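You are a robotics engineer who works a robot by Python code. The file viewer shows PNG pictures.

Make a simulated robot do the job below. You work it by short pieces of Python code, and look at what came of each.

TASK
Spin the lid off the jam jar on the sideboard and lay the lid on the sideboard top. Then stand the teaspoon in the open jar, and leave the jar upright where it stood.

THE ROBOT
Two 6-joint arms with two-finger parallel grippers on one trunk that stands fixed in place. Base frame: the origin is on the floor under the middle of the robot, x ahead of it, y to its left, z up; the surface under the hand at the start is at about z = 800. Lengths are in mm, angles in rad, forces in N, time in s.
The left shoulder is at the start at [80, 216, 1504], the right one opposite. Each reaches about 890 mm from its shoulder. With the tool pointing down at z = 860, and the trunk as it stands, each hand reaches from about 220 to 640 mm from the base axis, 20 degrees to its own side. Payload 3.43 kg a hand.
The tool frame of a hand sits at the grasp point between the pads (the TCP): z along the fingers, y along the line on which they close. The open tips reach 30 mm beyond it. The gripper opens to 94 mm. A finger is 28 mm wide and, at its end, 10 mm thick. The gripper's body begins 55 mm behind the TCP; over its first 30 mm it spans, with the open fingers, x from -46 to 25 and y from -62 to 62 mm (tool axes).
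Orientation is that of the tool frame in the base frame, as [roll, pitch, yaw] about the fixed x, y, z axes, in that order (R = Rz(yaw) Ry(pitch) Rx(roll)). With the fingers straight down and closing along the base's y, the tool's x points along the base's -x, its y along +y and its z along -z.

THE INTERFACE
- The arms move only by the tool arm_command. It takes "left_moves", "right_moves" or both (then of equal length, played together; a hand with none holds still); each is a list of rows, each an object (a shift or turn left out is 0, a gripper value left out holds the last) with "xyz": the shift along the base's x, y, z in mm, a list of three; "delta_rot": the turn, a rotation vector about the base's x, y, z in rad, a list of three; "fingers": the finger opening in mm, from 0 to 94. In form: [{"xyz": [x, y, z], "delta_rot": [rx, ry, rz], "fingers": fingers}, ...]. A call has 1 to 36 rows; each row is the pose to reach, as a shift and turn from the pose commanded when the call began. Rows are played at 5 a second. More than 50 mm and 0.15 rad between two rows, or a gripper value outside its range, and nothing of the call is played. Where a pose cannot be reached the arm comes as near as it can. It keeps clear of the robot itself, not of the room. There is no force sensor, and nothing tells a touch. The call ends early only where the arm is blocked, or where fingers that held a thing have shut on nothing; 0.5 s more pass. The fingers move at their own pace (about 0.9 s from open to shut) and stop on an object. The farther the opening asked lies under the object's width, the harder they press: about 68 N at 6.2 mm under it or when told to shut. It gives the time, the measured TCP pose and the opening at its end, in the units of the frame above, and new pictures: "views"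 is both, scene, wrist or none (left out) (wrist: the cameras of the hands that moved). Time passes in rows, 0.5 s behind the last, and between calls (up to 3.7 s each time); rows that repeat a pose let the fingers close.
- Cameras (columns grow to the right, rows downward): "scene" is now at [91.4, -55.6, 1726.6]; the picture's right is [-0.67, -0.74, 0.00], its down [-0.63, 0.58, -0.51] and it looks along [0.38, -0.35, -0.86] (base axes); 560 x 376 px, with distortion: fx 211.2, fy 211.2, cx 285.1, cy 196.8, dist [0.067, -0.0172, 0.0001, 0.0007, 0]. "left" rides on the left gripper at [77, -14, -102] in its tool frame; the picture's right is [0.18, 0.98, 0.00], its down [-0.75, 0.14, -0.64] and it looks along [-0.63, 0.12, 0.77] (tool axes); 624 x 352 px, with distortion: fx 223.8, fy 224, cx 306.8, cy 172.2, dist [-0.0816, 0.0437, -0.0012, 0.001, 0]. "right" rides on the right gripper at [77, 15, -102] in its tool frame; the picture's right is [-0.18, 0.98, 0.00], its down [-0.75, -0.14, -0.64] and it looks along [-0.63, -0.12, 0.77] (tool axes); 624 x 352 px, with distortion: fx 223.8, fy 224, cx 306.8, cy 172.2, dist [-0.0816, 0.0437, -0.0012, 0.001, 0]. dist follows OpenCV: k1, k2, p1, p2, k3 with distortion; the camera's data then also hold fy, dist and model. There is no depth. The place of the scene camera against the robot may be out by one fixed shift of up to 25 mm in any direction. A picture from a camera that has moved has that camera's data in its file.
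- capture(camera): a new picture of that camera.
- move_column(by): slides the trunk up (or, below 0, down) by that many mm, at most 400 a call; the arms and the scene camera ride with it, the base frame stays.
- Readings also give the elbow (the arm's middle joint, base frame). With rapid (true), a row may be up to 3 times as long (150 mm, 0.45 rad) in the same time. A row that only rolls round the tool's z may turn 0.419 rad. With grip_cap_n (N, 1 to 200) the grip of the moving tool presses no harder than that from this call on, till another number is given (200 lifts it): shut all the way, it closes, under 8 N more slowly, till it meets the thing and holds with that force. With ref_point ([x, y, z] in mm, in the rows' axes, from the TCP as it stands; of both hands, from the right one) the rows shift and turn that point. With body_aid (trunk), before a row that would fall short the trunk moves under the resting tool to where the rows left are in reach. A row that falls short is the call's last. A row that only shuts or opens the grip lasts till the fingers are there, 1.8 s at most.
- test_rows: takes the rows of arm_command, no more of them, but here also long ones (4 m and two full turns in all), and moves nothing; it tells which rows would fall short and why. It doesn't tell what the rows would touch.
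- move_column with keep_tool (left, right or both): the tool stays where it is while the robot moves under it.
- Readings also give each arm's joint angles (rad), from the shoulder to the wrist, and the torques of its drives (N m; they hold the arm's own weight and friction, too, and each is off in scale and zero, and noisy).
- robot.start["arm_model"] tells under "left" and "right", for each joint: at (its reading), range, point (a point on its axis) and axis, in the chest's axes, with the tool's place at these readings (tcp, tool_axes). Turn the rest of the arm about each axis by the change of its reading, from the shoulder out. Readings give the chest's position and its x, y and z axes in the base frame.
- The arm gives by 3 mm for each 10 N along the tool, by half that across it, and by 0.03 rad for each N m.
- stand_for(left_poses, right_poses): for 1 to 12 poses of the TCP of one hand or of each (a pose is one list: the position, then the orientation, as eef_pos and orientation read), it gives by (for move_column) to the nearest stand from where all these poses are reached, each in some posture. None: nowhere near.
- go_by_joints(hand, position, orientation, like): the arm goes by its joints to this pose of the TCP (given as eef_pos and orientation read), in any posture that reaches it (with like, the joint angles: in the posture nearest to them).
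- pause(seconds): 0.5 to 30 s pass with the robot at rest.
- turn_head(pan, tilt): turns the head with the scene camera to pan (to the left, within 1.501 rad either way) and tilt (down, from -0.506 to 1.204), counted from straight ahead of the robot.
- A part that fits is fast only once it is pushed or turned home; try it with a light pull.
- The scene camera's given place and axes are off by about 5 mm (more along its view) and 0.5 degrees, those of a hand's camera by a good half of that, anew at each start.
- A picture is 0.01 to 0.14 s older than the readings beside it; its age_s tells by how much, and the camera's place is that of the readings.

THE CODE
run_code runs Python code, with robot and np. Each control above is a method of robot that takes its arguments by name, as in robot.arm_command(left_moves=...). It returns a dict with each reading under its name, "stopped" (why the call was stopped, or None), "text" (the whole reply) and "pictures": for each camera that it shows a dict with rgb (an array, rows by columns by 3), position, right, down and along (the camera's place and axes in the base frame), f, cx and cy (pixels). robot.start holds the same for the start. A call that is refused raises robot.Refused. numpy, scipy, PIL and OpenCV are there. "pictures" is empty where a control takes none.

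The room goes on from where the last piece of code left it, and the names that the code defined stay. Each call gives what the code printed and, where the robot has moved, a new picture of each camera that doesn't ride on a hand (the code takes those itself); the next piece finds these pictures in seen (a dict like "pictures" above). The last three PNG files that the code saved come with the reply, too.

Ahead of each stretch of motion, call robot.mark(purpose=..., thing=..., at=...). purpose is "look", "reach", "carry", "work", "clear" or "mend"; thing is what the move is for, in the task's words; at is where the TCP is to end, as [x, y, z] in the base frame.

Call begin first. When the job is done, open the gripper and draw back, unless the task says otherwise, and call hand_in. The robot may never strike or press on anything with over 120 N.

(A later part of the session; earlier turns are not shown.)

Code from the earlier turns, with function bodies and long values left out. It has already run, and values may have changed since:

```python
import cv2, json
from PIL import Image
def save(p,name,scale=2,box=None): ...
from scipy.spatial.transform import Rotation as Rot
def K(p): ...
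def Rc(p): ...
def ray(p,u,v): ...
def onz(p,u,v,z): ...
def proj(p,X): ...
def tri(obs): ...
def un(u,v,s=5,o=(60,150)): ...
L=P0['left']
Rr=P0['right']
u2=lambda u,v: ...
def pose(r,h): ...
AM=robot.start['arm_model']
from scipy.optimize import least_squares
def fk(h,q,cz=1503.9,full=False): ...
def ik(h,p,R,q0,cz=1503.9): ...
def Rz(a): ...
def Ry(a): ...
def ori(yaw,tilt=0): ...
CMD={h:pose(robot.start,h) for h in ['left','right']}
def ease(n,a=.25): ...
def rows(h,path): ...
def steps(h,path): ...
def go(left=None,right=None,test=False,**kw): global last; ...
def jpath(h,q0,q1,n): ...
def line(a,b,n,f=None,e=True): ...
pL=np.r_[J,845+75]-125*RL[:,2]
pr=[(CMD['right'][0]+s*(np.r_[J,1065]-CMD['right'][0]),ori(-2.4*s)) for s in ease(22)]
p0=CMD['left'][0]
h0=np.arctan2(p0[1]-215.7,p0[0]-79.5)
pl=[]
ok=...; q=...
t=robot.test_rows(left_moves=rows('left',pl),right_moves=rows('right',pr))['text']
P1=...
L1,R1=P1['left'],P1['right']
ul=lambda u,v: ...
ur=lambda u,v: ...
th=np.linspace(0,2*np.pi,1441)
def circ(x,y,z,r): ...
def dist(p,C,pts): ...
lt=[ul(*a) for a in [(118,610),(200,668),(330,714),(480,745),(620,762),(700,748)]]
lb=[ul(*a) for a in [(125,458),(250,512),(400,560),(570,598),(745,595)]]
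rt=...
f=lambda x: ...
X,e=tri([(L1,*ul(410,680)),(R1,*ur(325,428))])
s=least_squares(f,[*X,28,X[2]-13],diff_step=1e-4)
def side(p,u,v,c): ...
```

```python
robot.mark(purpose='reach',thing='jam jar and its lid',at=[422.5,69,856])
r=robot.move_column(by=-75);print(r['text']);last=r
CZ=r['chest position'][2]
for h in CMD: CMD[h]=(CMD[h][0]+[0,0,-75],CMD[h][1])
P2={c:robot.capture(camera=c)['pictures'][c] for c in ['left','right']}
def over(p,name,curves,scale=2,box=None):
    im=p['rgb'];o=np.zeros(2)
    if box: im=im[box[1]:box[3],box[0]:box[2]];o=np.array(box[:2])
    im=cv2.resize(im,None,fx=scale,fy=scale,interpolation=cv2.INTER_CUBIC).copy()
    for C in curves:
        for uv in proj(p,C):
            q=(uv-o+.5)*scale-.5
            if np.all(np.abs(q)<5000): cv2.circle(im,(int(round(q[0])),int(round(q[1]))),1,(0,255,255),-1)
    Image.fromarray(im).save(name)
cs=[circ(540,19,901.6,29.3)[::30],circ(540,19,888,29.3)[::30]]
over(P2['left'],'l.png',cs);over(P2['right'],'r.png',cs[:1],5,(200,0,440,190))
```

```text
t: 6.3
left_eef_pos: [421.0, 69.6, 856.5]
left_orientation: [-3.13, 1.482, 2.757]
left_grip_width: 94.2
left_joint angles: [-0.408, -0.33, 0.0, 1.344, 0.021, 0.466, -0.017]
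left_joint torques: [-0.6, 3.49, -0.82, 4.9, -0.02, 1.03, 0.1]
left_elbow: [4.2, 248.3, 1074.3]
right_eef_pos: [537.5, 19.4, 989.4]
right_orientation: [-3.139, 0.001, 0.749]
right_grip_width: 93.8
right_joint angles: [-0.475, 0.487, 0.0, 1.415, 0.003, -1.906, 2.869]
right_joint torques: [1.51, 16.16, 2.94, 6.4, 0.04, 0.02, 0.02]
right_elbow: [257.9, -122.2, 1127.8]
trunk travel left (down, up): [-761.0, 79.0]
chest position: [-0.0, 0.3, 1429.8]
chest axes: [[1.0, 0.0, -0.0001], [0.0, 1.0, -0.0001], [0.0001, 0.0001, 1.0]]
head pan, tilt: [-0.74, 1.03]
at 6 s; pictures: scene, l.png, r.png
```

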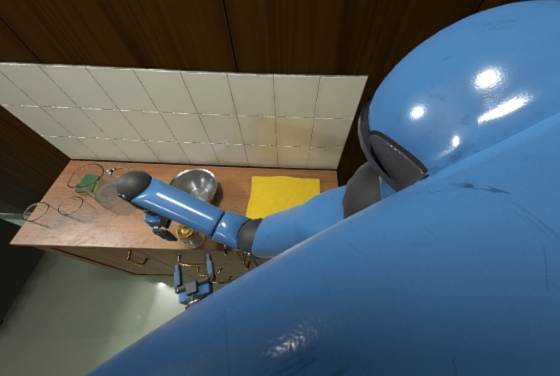

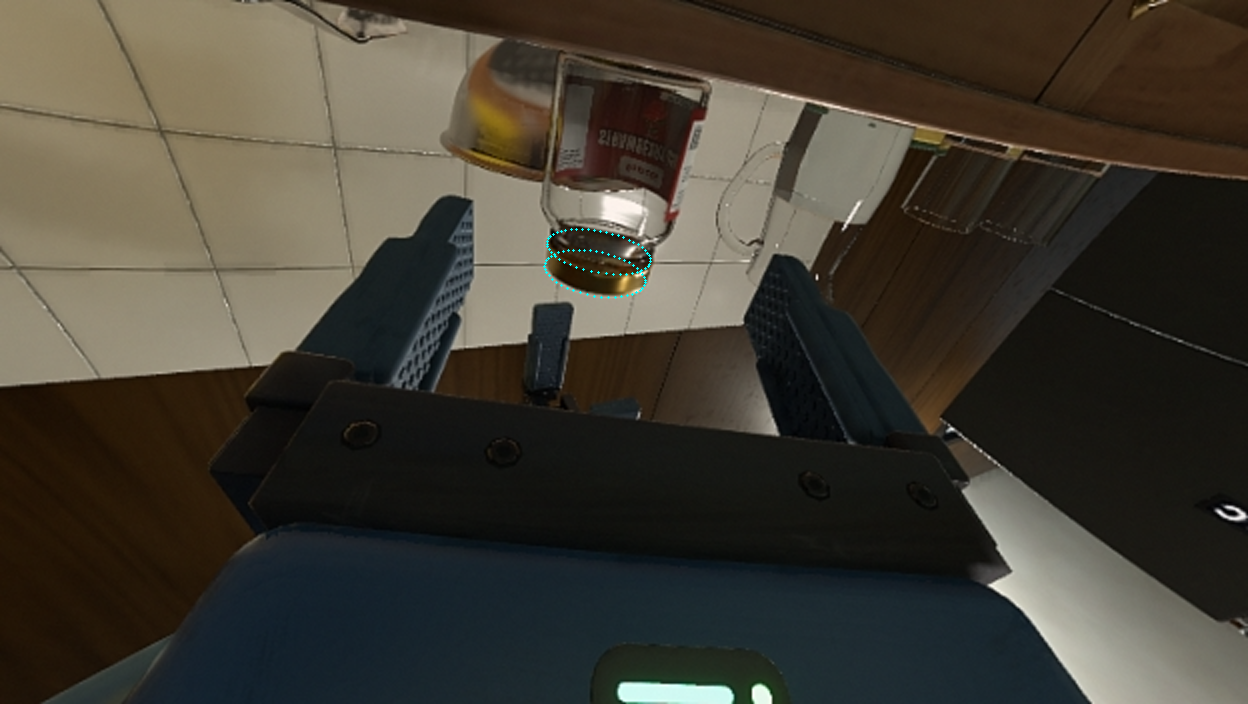

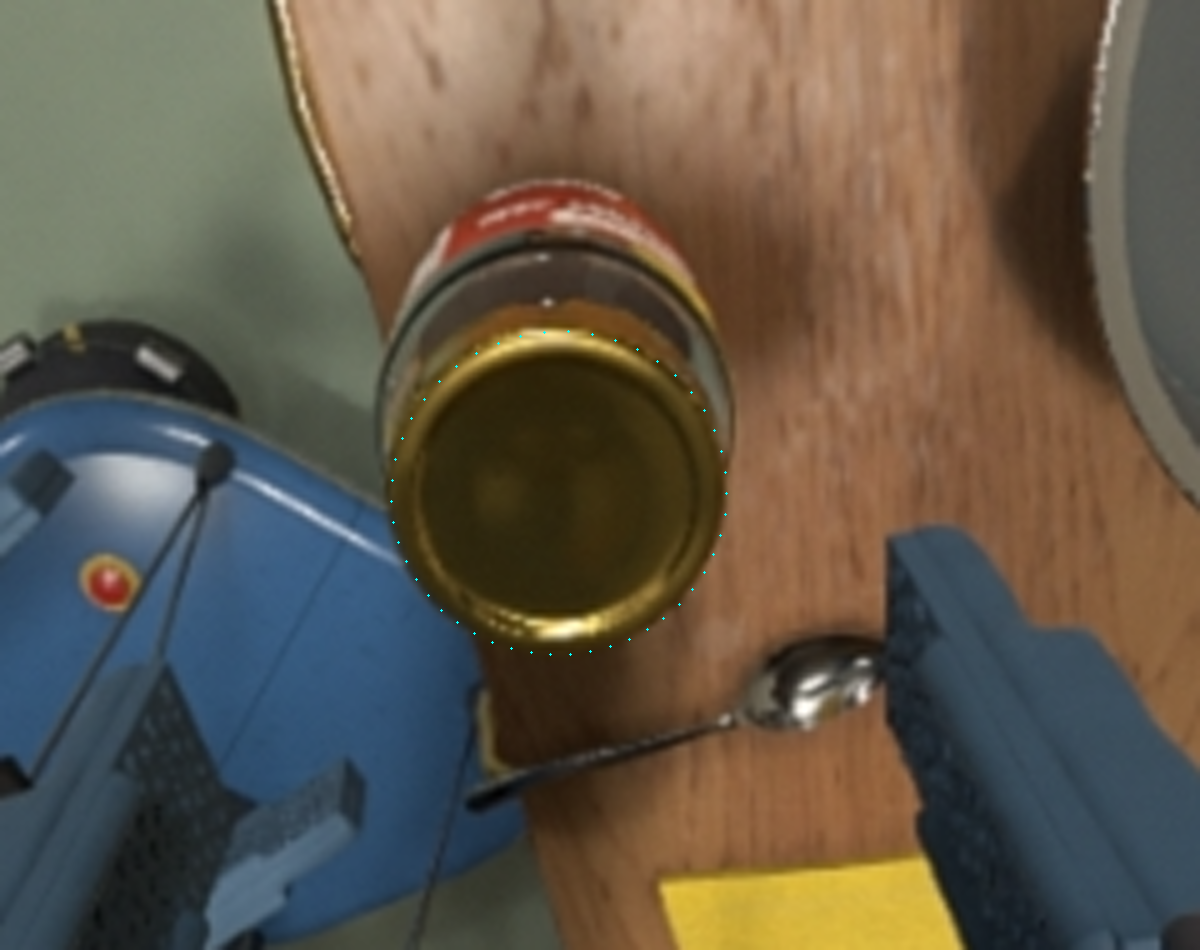

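```python
L2,R2=P2['left'],P2['right'];ur2=lambda u,v:un(u,v,5,(200,0))
def onplane(p,u,v,n,c):
    d=ray(p,u,v);o=p['position'];n=np.array(n,float);return o+d*(c-n@o)/(n@d)
for uv in [(400,19),(500,38),(760,91),(915,125)]: print('edge',onplane(L2,*u2(*uv),[1,-1,0],463))
print('spoon neck',tri([(L2,*u2(325,20)),(R2,*ur2(735,715)),(R1,*ur(585,790))]))
print('finger',tri([(L2,*u2(552,303)),(R2,*u2(765,215))]))
for h,p,uvs in (('left',L2,[(472,200),(778,255)]),('right',R2,[(466,266),(755,214)])):
    pp,R=pose(last,h)
    for uv,sg in zip(uvs,(-1,1)):
        X=onplane(p,*u2(*uv),R[:,1],R[:,1]@pp+sg*47);print(h,R.T@(X-pp))
save(L2,'l.png',10,(105,0,225,40))
save(seen['scene'],'s.png',8,(140,200,270,320))
```

```text
edge [441.968 -21.032 794.983]
edge [462.833  -0.167 794.864]
edge [540.533  77.533 794.863]
edge [618.028 155.028 794.576]
spoon neck (array([478.978, -89.36 , 800.483]), [np.float64(4.5495651229044745), np.float64(2.831848703775786), np.float64(3.3526551874456243)])
finger (array([574.623, -16.615, 949.931]), [np.float64(5.371943610569054), np.float64(5.37194361056902)])
left [ 17.057 -47.     29.979]
left [20.829 47.    20.807]
right [ 16.867 -47.     23.076]
right [10.393 47.    37.768]
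at 6 s; pictures: l.png, s.png
```

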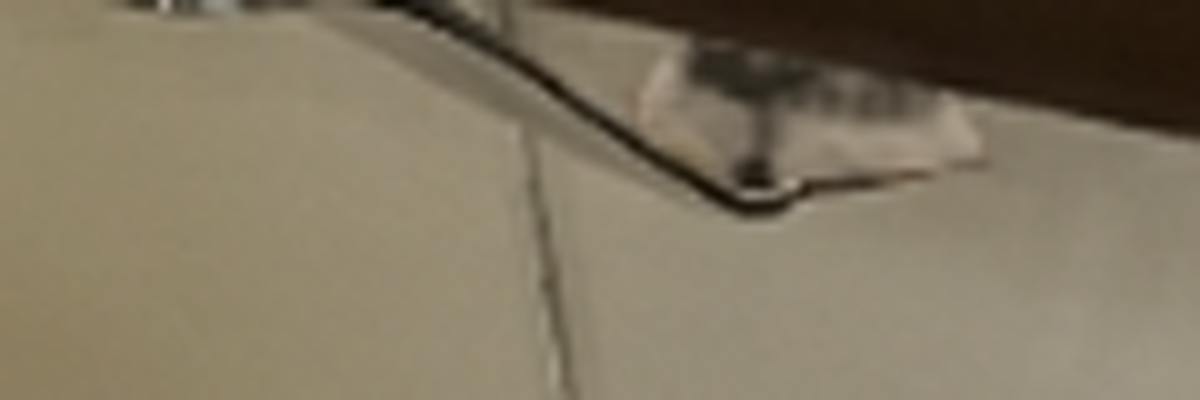

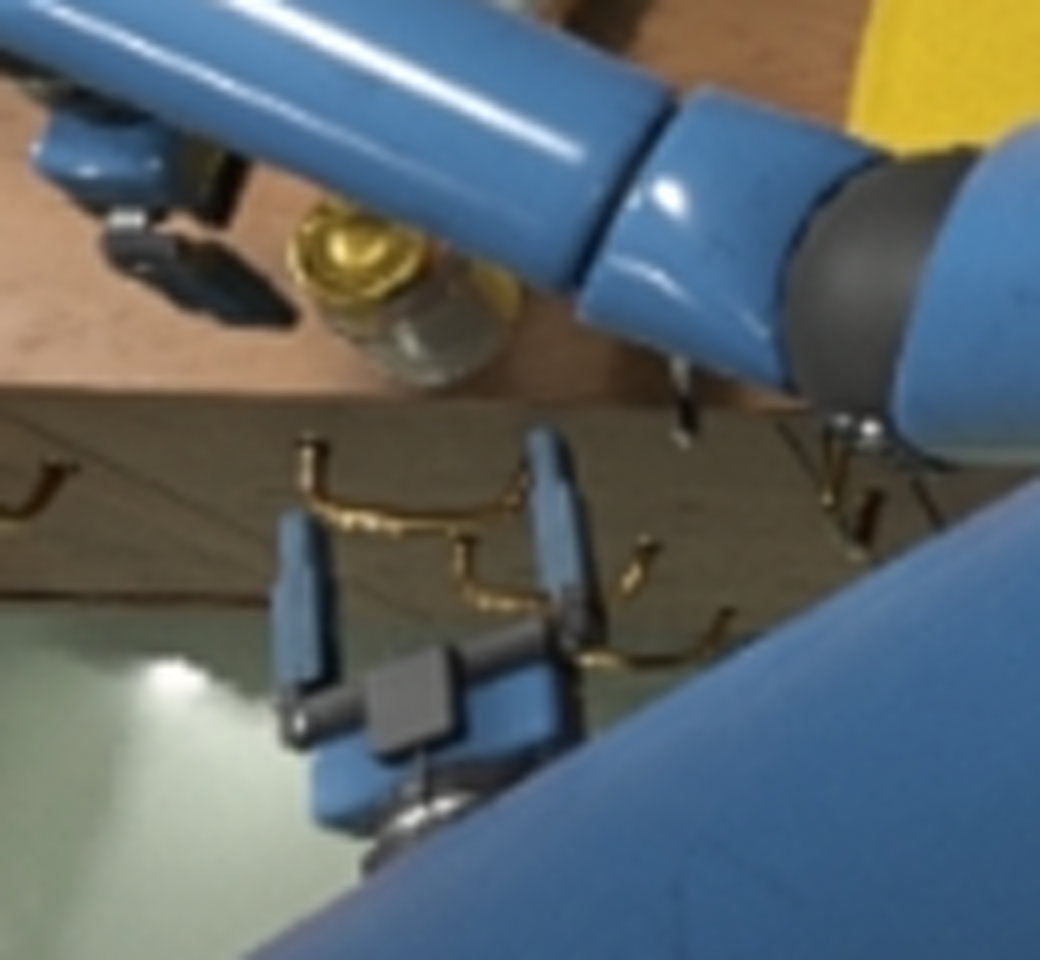

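```python
pp,R=pose(last,'right')
def finger(pp,R,sg,w=47):
    t=np.linspace(0,1,15)[:,None];c=[np.array(a,float) for a in [(-14,sg*w,-30),(-14,sg*w,30),(14,sg*w,30),(14,sg*w,-30)]]
    return np.vstack([a+t*(b-a) for a,b in zip(c,c[1:])])@R.T+pp
over(L2,'l.png',[finger(pp,R,1)]+cs,8,(240,100,350,215))
over(R2,'r.png',[finger(pp,R,1),finger(pp,R,-1),finger(*pose(last,'left'),1),finger(*pose(last,'left'),-1)],5,(160,70,440,220))
over(L2,'s.png',[finger(*pose(last,'left'),1),finger(*pose(last,'left'),-1)],5,(160,70,440,220))
print(R.T@(onplane(L2,*u2(552,303),R[:,1],R[:,1]@pp+47)-pp))
```

```text
[-4.148 47.    40.105]
at 6 s; pictures: l.png, r.png, s.png
```

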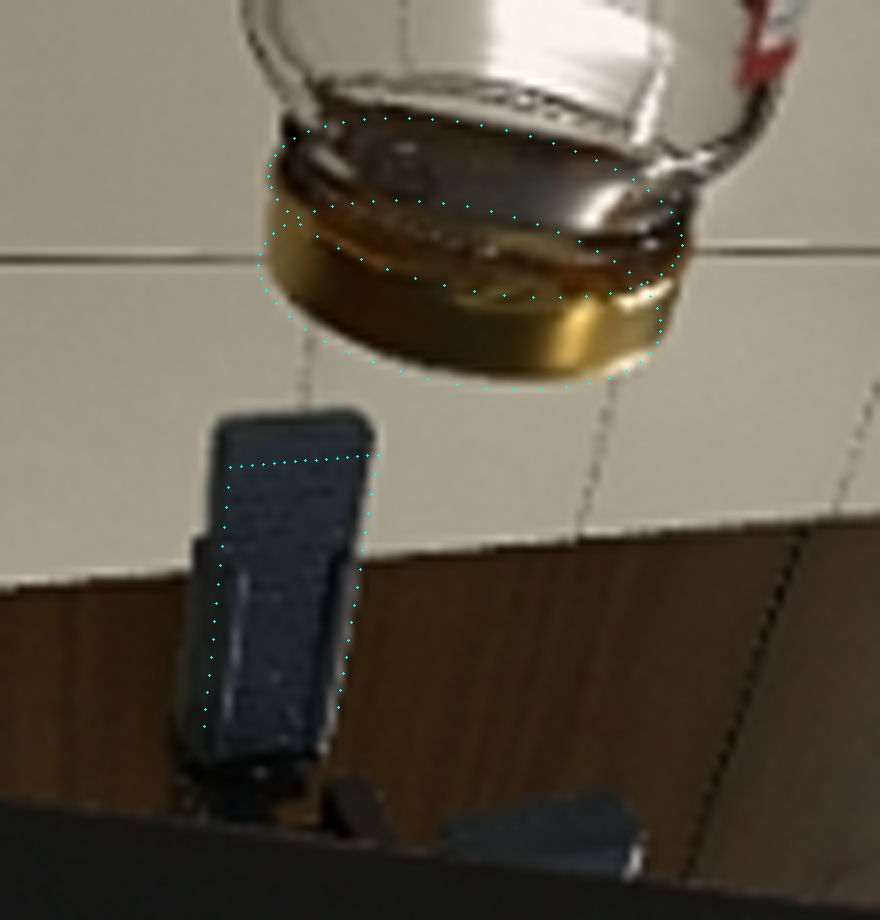

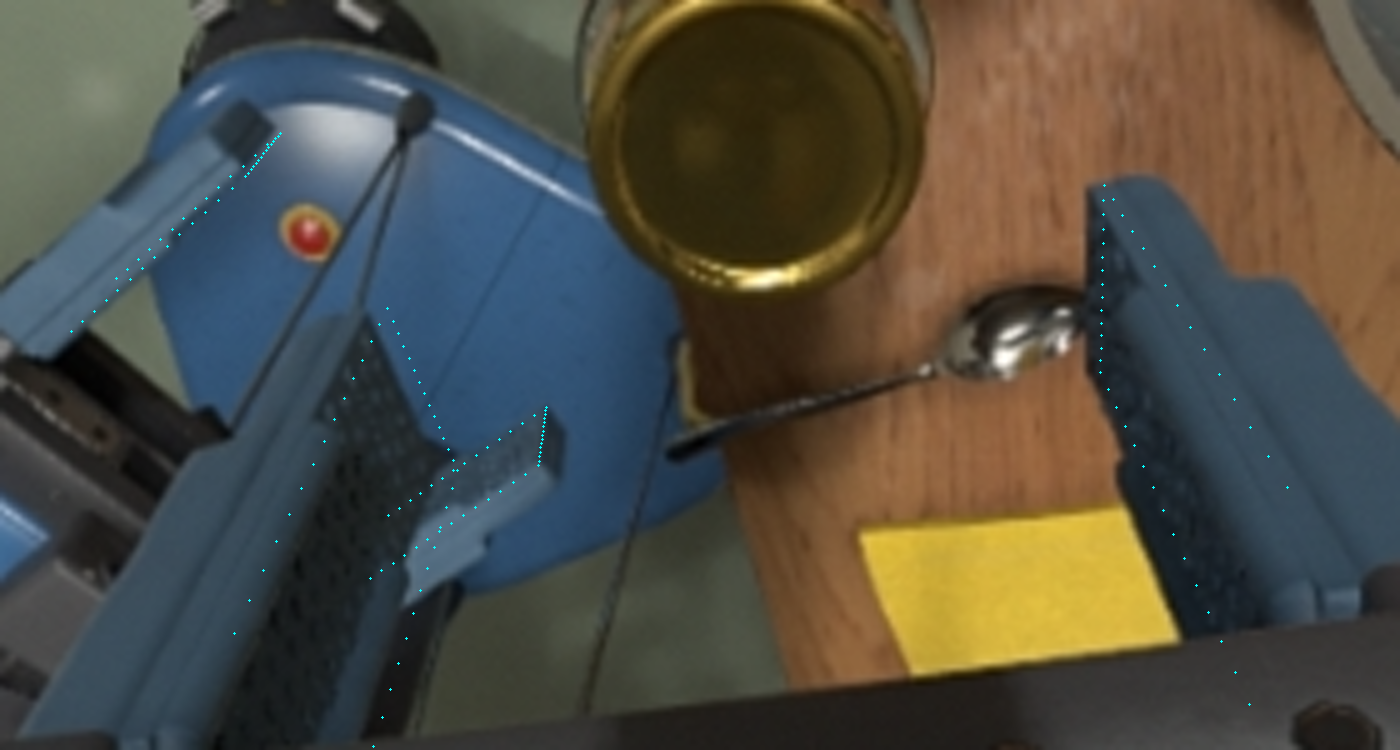

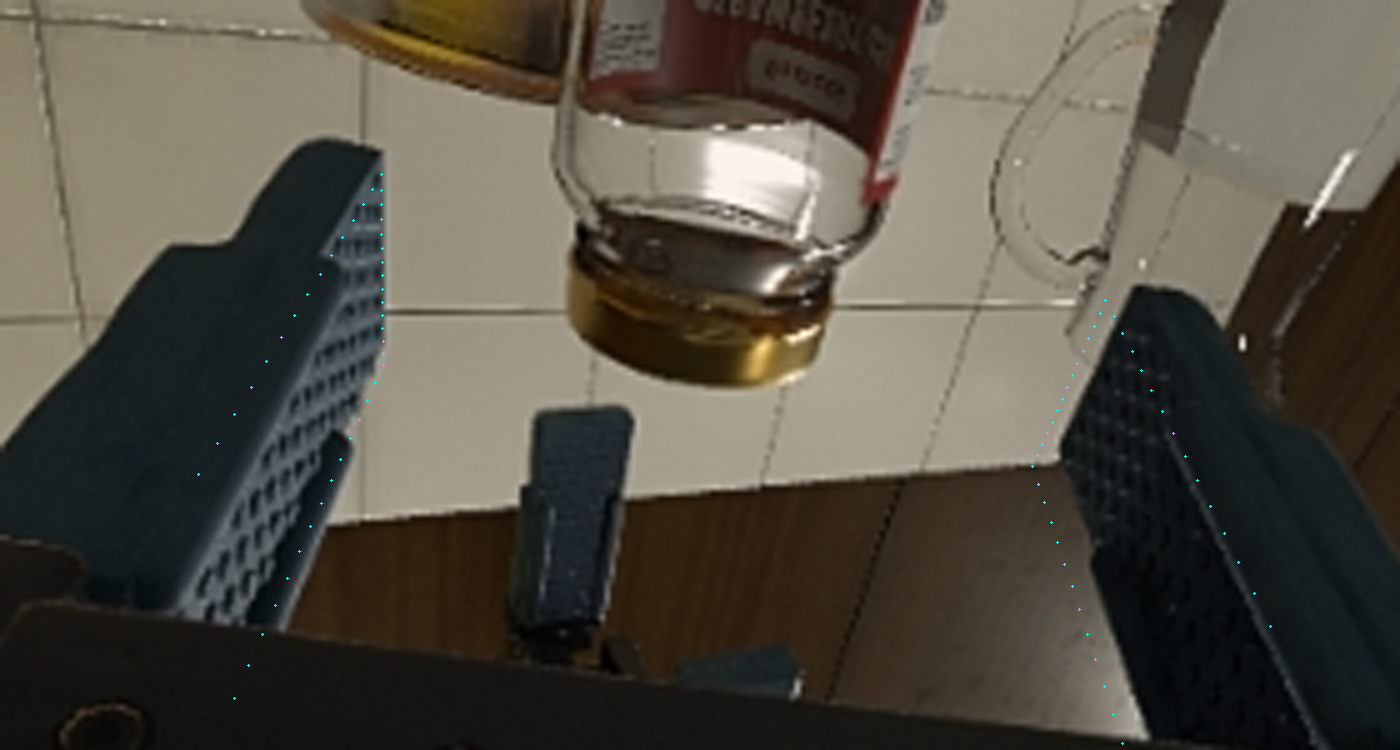

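```python
def corr(p,x):
    q=dict(p);R=Rc(p).T;q['position']=p['position']+R@x[:3];R=R@Rot.from_rotvec(np.array(x[3:6])/1000).as_matrix()
    q['right'],q['down'],q['along']=R.T;return q
uf=lambda u,v:un(u,v,5,(160,70));u8=lambda u,v:un(u,v,8,(240,100))
PL,PR=pose(last,'left'),pose(last,'right')
W=lambda P,a:P[0]+P[1]@np.array(a,float)
cor=[(14,-47,30),(-14,-47,30),(14,47,30),(-14,47,30)]
oR=[uf(*a) for a in [(362,312),(450,460),(1088,188),(1087,358)]]
oL=[uf(*a) for a in [(383,152),(385,342),(1135,287),(1060,455)]]
oX=[uf(*a) for a in [(548,408),(538,465),(280,127),(243,167)]]
lt2=[u8(*a) for a in [(266,265),(330,330),(430,369),(530,381),(620,370)]]
rt2=[ur2(*a) for a in [(390,495),(425,590),(490,640),(560,652),(650,622),(710,555),(728,480),(680,378),(555,333),(440,380)]]
th=np.linspace(0,2*np.pi,3601)
def f(x):
    a,b=x[:6],x[6:12];c=x[12:]
    l1,l2,r1,r2=corr(L1,a),corr(L2,a),corr(R1,b),corr(R2,b);top=circ(*c[:4])
    e=[(proj(r2,[W(PR,k) for k in cor])-oR).ravel(),(proj(l2,[W(PL,k) for k in cor])-oL).ravel(),(proj(r2,[W(PL,k) for k in cor])-oX).ravel()*.7,
       (proj(l2,W(PR,(0,57,30)))-u8(295,411)).ravel()*.7,
       dist(l1,top,lt),dist(l1,circ(c[0],c[1],c[4],c[3]),lb),dist(r1,top,rt),dist(l2,top,lt2),dist(r2,top,rt2),
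       a/[2,2,3,4,4,4],b/[2,2,3,4,4,4]]
    return np.concatenate(e)
x0=np.r_[np.zeros(12),541,18,904,29,891]
def jac(f,x,h=.1): return np.array([(f(x+h*e)-f(x-h*e))/(2*h) for e in np.eye(len(x))]).T
s=least_squares(f,x0,jac=lambda x:jac(f,x),max_nfev=30);print(s.x,np.std(s.fun))
CAL={'left':s.x[:6],'right':s.x[6:12]};LID=s.x[12:]
l2=corr(L2,CAL['left']);r2=corr(R2,CAL['right']);r1=corr(R1,CAL['right'])
print('edge',onz(r2,*ur2(295,0),800),onz(r2,*ur2(560,940),800))
for uv in [(400,19),(500,38),(760,91),(915,125)]: print('edge',onplane(l2,*u2(*uv),[1,-1,0],465))
for n,a in dict(shl=(98,205),shr=(880,365),bl=(105,20),br=(985,10)).items(): print(n,*side(corr(L1,CAL['left']),*ul(*a),LID))
```

```text
[ -1.833   1.037   4.463  -2.567  -0.177  -1.11    2.348   1.015  -0.738   1.135  -2.409  -0.293 541.504  17.432 905.157  28.8   892.317] 0.8045801274555412
edge [570.462 101.562 800.   ] [370.566 -94.876 800.   ]
edge [442.99  -22.01  799.071]
edge [463.628  -1.372 798.963]
edge [540.463  75.463 798.993]
edge [617.067 152.067 798.74 ]
shl [525.087 -13.732 872.555] 35.224348437162256
shr [547.962  52.499 871.457] 35.65664957550744
bl [524.459 -14.575 859.395] 36.26251413830588
br [547.98   53.17  845.275] 36.31980913201828
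at 6 s; pictures: none, as the robot has not moved
```

```python
th=np.linspace(0,2*np.pi,1441)
J=LID[:2].copy();hd=np.arctan2(J[1]-215.7,J[0]-79.5)
RL=ori(hd,np.radians(85));gL=np.r_[J,839]-8*RL[:,2]
gR=np.r_[J,922]
pl=line(CMD['left'],(gL,RL),10);pr=line(CMD['right'],(gR,ori(-2.4)),10,76)
def pics(r): return {c:corr(p,CAL[c]) if c in CAL else p for c,p in r['pictures'].items()}
def cap(c): return pics(robot.capture(camera=c))[c]
t=robot.test_rows(left_moves=rows('left',pl),right_moves=rows('right',pr))['text'];print(t)
if 'every row' in t:
    robot.mark(purpose='reach',thing='jam jar and its lid',at=[float(x) for x in gL])
    P3=pics(go(pl,pr,views='wrist'))
    cs=[circ(*LID[:4])[::30],circ(*J,LID[4],LID[3])[::30]]
    over(P3['left'],'l.png',cs);over(P3['right'],'r.png',cs[:1])
```

```text
every row is in reach
t: 8.6
left_eef_pos: [533.3, 21.2, 840.4]
left_orientation: [-3.139, 1.486, 2.738]
left_grip_width: 94.2
left_joint angles: [-0.407, 0.035, 0.0, 0.934, 0.002, 0.517, -0.002]
left_joint torques: [-0.06, 9.56, -0.61, 4.96, -0.14, 0.83, 0.1]
left_elbow: [128.1, 194.7, 1068.6]
right_eef_pos: [541.2, 17.3, 921.7]
right_orientation: [-3.138, 0.004, 0.74]
right_grip_width: 76.2
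right_joint angles: [-0.468, 0.471, 0.0, 1.225, 0.003, -1.7, 2.871]
right_joint torques: [1.49, 15.62, 2.96, 7.33, 0.05, -0.04, -0.02]
right_elbow: [256.5, -123.3, 1123.5]
left joints allow a turn about the tool's z of: [2.967, -2.967]
right joints allow a turn about the tool's z of: [0.0, -5.76]
trunk travel left (down, up): [-761.0, 79.0]
chest position: [0.4, 0.1, 1429.8]
chest axes: [[1.0, 0.0, -0.0003], [0.0, 1.0, 0.0], [0.0003, 0.0, 1.0]]
head pan, tilt: [-0.74, 1.03]
at 9 s; pictures: scene, l.png, r.png
```

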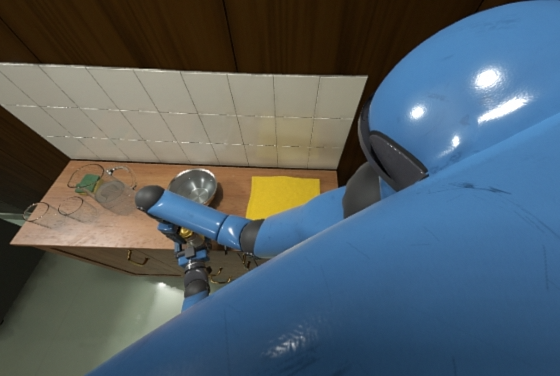

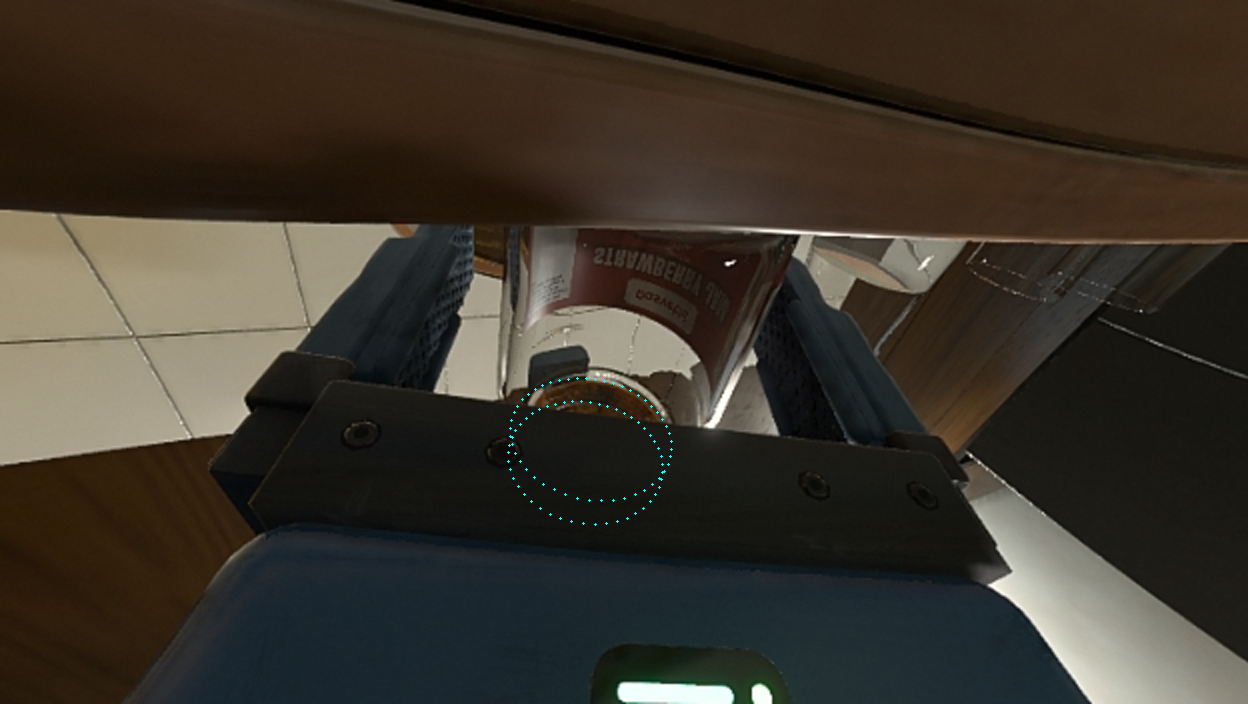

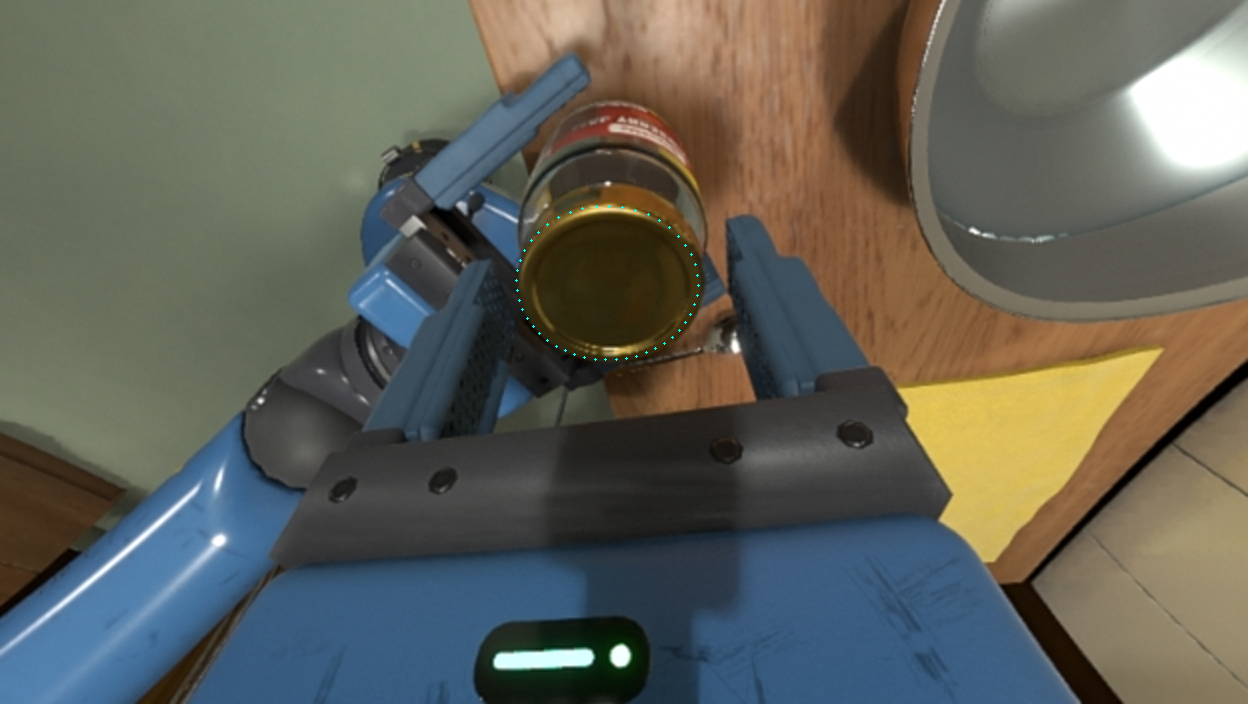

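```python
robot.mark(purpose='reach',thing='jam jar and its lid',at=[float(x) for x in gR])
P4=pics(go([(*CMD['left'],0)],[(*CMD['right'],0)],views='wrist'))
over(P4['left'],'l.png',[]);over(P4['right'],'r.png',cs[:1])
```

```text
t: 9.8
left_eef_pos: [534.0, 21.1, 840.3]
left_orientation: [-3.124, 1.487, 2.755]
left_grip_width: 72.7
left_joint angles: [-0.405, 0.037, 0.0, 0.929, 0.007, 0.52, -0.005]
left_joint torques: [-0.89, 9.07, -0.82, 4.09, -0.49, 0.66, 0.02]
left_elbow: [128.1, 194.7, 1068.6]
right_eef_pos: [540.0, 16.5, 921.7]
right_orientation: [-3.14, 0.007, 0.743]
right_grip_width: 59.1
right_joint angles: [-0.468, 0.471, 0.0, 1.225, 0.002, -1.703, 2.866]
right_joint torques: [0.99, 18.37, 3.22, 7.78, 0.36, 0.46, 0.01]
right_elbow: [254.1, -127.1, 1128.2]
left joints allow a turn about the tool's z of: [2.967, -2.967]
right joints allow a turn about the tool's z of: [0.0, -5.76]
trunk travel left (down, up): [-761.0, 79.0]
chest position: [-0.0, -0.0, 1429.7]
chest axes: [[1.0, -0.0001, -0.0001], [0.0001, 1.0, 0.0001], [0.0001, -0.0001, 1.0]]
head pan, tilt: [-0.74, 1.03]
at 10 s; pictures: scene, l.png, r.png
```

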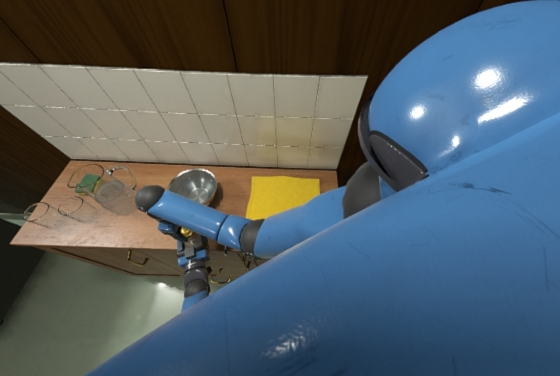

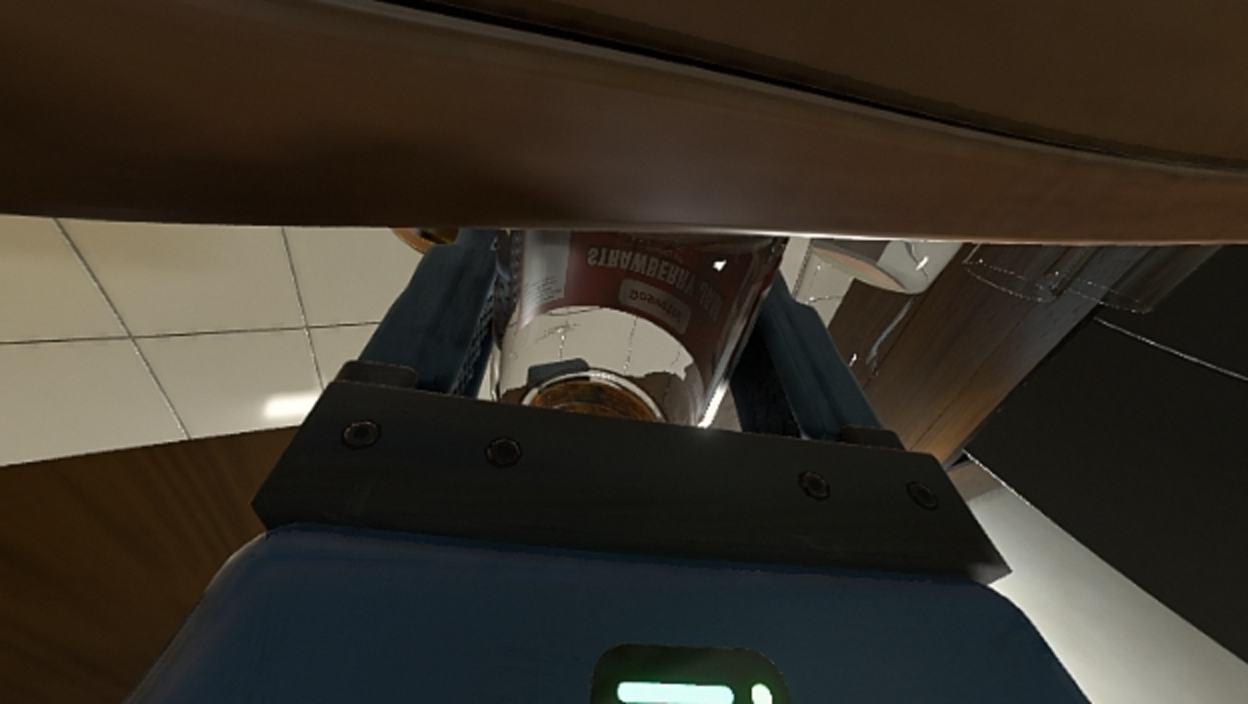

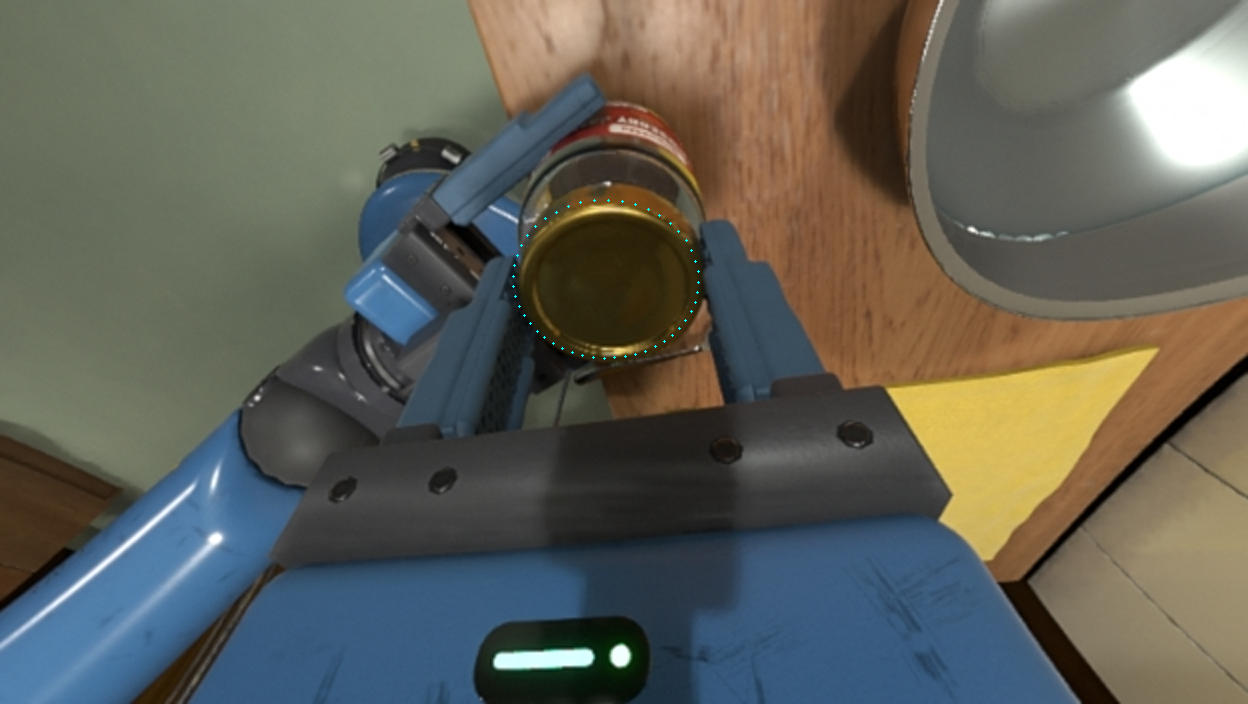

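```python
robot.mark(purpose='work',thing='lid of the jam jar',at=[541,17,923.5])
pr=[(gR+s*np.array([-.5,-.5,1.5]),ori(-2.4+2.6*s)) for s in ease(20,.12)]
print(steps('right',pr))
P5=pics(go(None,pr,views='wrist'));P5['left']=cap('left')
over(P5['left'],'l.png',[]);over(P5['right'],'r.png',cs[:1])
```

```text
(np.float64(0.09078352528345623), 0.14233576642335805)
t: 14.1
left_eef_pos: [533.1, 20.5, 840.6]
left_orientation: [3.055, 1.489, 2.651]
left_grip_width: 71.6
left_joint angles: [-0.408, 0.031, 0.0, 0.934, 0.012, 0.524, -0.017]
left_joint torques: [0.59, 10.89, -0.49, 4.33, 0.44, -0.07, 0.21]
left_elbow: [125.1, 196.5, 1070.0]
right_eef_pos: [542.9, 18.4, 922.4]
right_orientation: [-3.141, 0.005, -2.945]
right_grip_width: 59.1
right_joint angles: [-0.468, 0.468, 0.0, 1.236, -0.002, -1.696, 0.267]
right_joint torques: [0.92, 14.13, 2.95, 6.9, 0.35, -1.36, -0.02]
right_elbow: [254.1, -127.1, 1128.2]
right joints allow a turn about the tool's z of: [2.618, -3.142]
trunk travel left (down, up): [-761.0, 79.0]
chest position: [-0.0, 0.3, 1429.7]
chest axes: [[1.0, 0.0, -0.0001], [0.0, 1.0, -0.0001], [0.0001, 0.0001, 1.0]]
head pan, tilt: [-0.74, 1.03]
at 14 s; pictures: scene, l.png, r.png
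```

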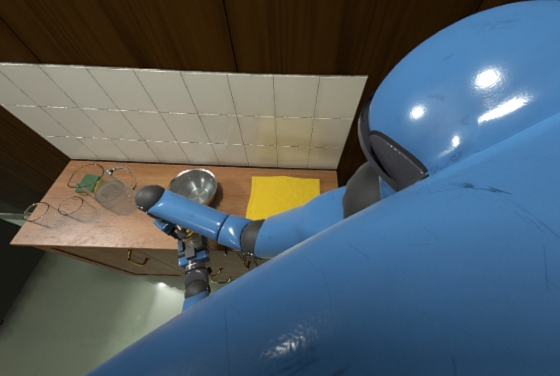

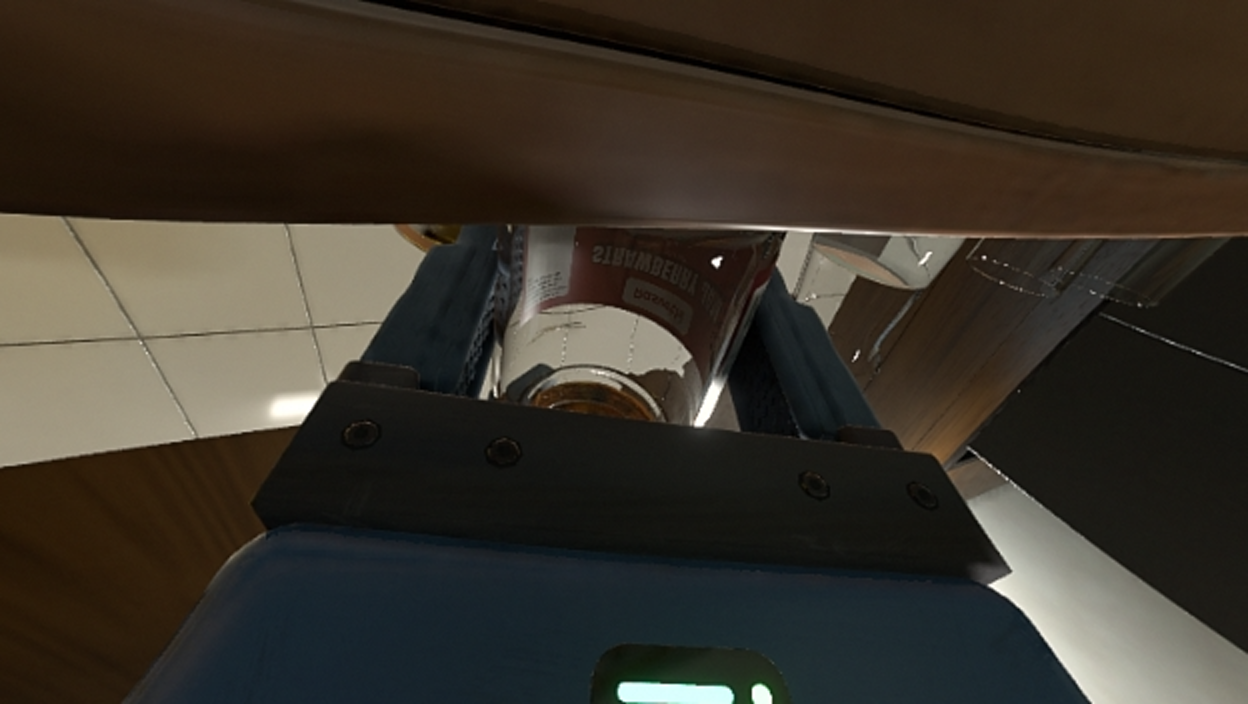

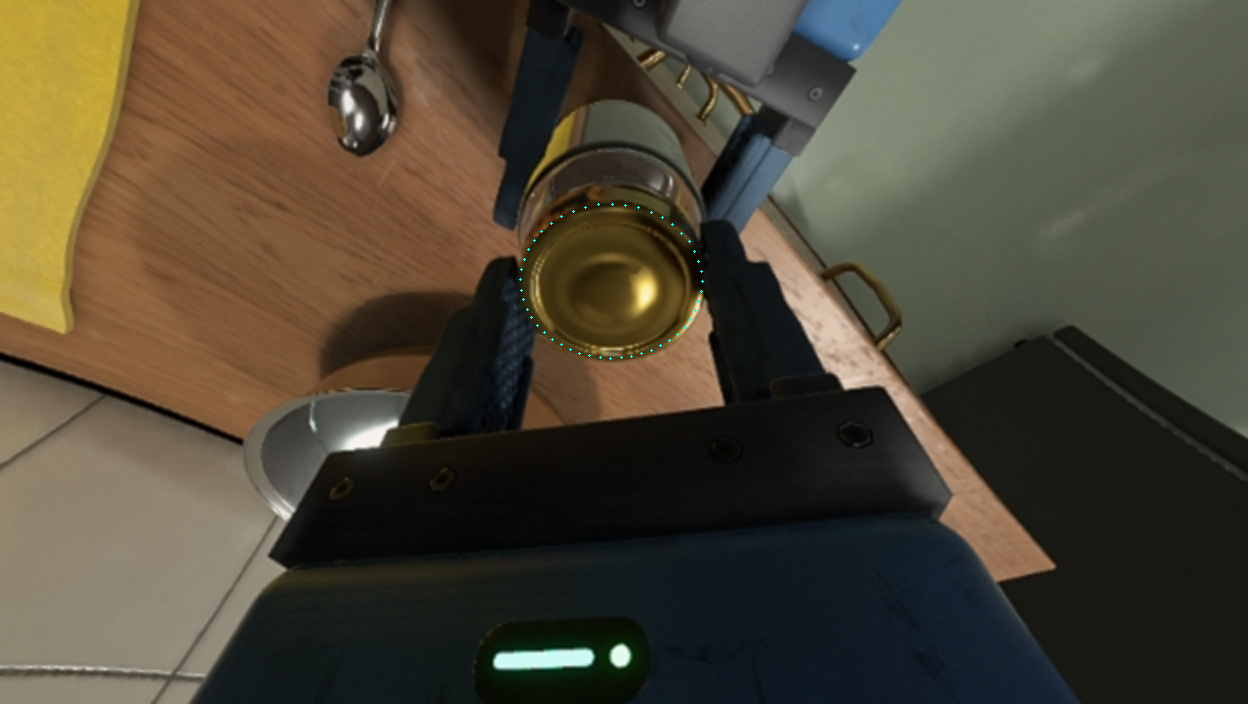

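```python
robot.mark(purpose='work',thing='lid of the jam jar',at=[541,17,931])
p0=CMD['right'][0].copy()
pr=[(p0+s*np.array([0,0,1.7]),ori(.2+3.08*s)) for s in ease(23,.1)]
print(steps('right',pr))
r=go(None,pr,views='wrist');P6=pics(r);P6['left']=cap('left')
if not r['stopped']:
    P7=pics(go(None,line(CMD['right'],(CMD['right'][0]+[0,0,6],CMD['right'][1]),3),views='wrist'));P7['left']=cap('left')
    def strip(ps,name,box,scale):
        Image.fromarray(np.hstack([cv2.resize(p['rgb'][box[1]:box[3],box[0]:box[2]],None,fx=scale,fy=scale,interpolation=cv2.INTER_CUBIC) for p in ps])).save(name)
    strip([P6['left'],P7['left']],'l.png',(230,100,400,230),4);strip([P6['right'],P7['right']],'r.png',(230,20,400,200),4)
```

```text
(np.float64(0.07966585167082485), 0.144335778321109)
t: 19.0
left_eef_pos: [534.5, 20.0, 840.0]
left_orientation: [3.134, 1.487, 2.728]
left_grip_width: 71.6
left_joint angles: [-0.407, 0.035, 0.0, 0.934, 0.003, 0.517, -0.003]
left_joint torques: [-0.03, 10.58, -0.81, 4.52, 0.18, 0.87, 0.07]
left_elbow: [124.3, 196.5, 1070.3]
right_eef_pos: [542.2, 16.4, 924.9]
right_orientation: [-3.139, -0.002, 0.146]
right_grip_width: 59.1
right_joint angles: [-0.468, 0.464, 0.0, 1.248, 0.0, -1.707, -2.819]
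right_joint torques: [2.05, 16.08, 2.7, 7.64, 0.06, -0.07, -0.02]
right_elbow: [255.5, -127.9, 1121.0]
right joints allow a turn about the tool's z of: [5.76, -0.175]
trunk travel left (down, up): [-761.0, 79.0]
chest position: [0.2, 0.2, 1429.7]
chest axes: [[1.0, 0.0, -0.0002], [0.0, 1.0, -0.0001], [0.0002, 0.0001, 1.0]]
head pan, tilt: [-0.74, 1.03]
t: 19.8
left_eef_pos: [534.5, 20.1, 840.0]
left_orientation: [3.137, 1.486, 2.731]
left_grip_width: 71.6
left_joint angles: [-0.405, 0.035, 0.0, 0.934, 0.003, 0.517, -0.003]
left_joint torques: [-0.54, 10.23, -0.98, 4.76, -0.04, 1.1, 0.15]
left_elbow: [123.4, 197.9, 1070.6]
right_eef_pos: [541.3, 18.2, 930.1]
right_orientation: [-3.139, -0.005, 0.142]
right_grip_width: 59.1
right_joint angles: [-0.468, 0.464, 0.0, 1.264, 0.0, -1.724, -2.815]
right_joint torques: [1.69, 15.29, 2.78, 7.12, -0.03, -0.11, 0.05]
right_elbow: [253.5, -128.3, 1121.3]
right joints allow a turn about the tool's z of: [5.76, -0.175]
trunk travel left (down, up): [-761.0, 79.0]
chest position: [-0.0, 0.2, 1429.7]
chest axes: [[1.0, 0.0, -0.0001], [0.0, 1.0, -0.0001], [0.0001, 0.0001, 1.0]]
head pan, tilt: [-0.74, 1.03]
at 20 s; pictures: scene, l.png, r.png
```

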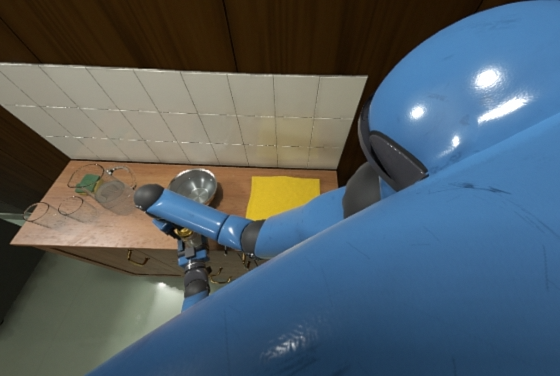

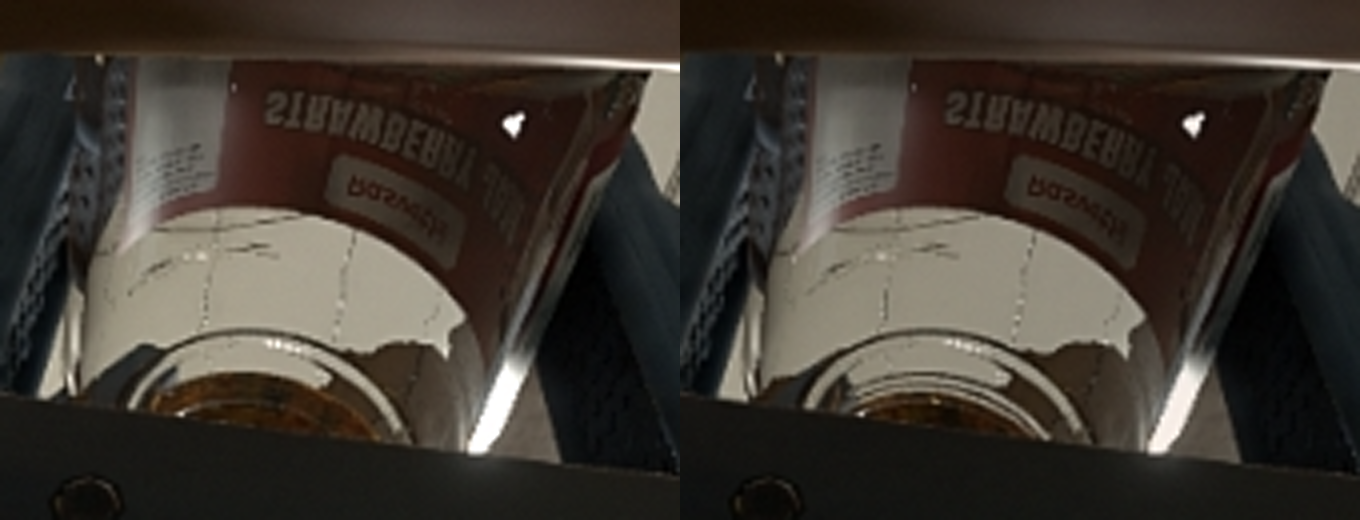

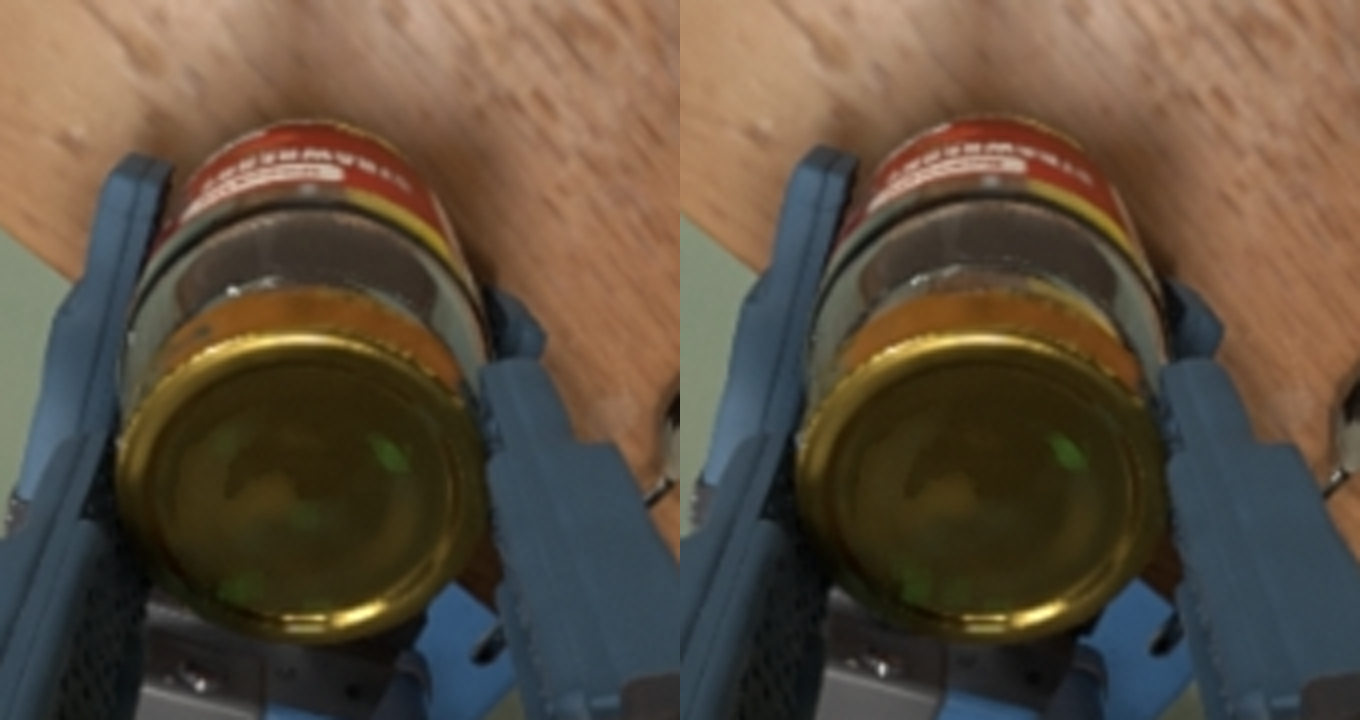

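```python
def ortho(p,z,x0=360,x1=720,y0=-300,y1=80,s=2.5,grid=50):
    xs=x1-np.arange(int((x1-x0)*s))/s;ys=y1-np.arange(int((y1-y0)*s))/s
    X,Y=np.meshgrid(xs,ys,indexing='ij');Pw=np.stack([X,Y,np.full_like(X,z)],-1)
    c=(Pw-p['position'])@Rc(p).T;a=c[...,0]/c[...,2];b=c[...,1]/c[...,2];r2=a*a+b*b;k=p['dist'];g=1+k[0]*r2+k[1]*r2*r2
    u=(a*g+2*k[2]*a*b+k[3]*(r2+2*a*a))*p['f']+p['cx'];v=(b*g+k[2]*(r2+2*b*b)+2*k[3]*a*b)*p['fy']+p['cy']
    im=cv2.remap(p['rgb'],u.astype('f4'),v.astype('f4'),cv2.INTER_CUBIC)
    for x in range(int(np.ceil(x0/grid))*grid,x1,grid):
        cv2.putText(im,str(x),(2,int((x1-x)*s)),0,.45,(255,255,255),1)
        for y in range(int(np.ceil(y0/grid))*grid,y1,grid):
            cv2.drawMarker(im,(int((y1-y)*s),int((x1-x)*s)),(0,255,255),cv2.MARKER_CROSS,7,1);cv2.putText(im,str(y),(int((y1-y)*s),12),0,.45,(255,255,255),1)
    return im
Image.fromarray(ortho(P5['right'],802)).save('a.png');Image.fromarray(ortho(r2,802)).save('b.png')
pts=np.array([onz(P3['right'],*u2(*a),886) for a in [(945,5),(912,170),(945,275),(1060,321),(1240,300)]]+[onz(P5['right'],*u2(*a),886) for a in [(243,455),(300,395),(380,389),(270,510)]])
s=least_squares(lambda x:np.linalg.norm(pts[:,:2]-x[:2],axis=1)-x[2],[700,-100,100]);print(s.x,s.fun);BOWL=s.x
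```

```text
[704.256 -99.295  99.066] [ 0.192  0.479  2.369  3.357  6.225 -6.06  -3.867 -2.557 -0.138]
at 20 s; pictures: a.png, b.png
```

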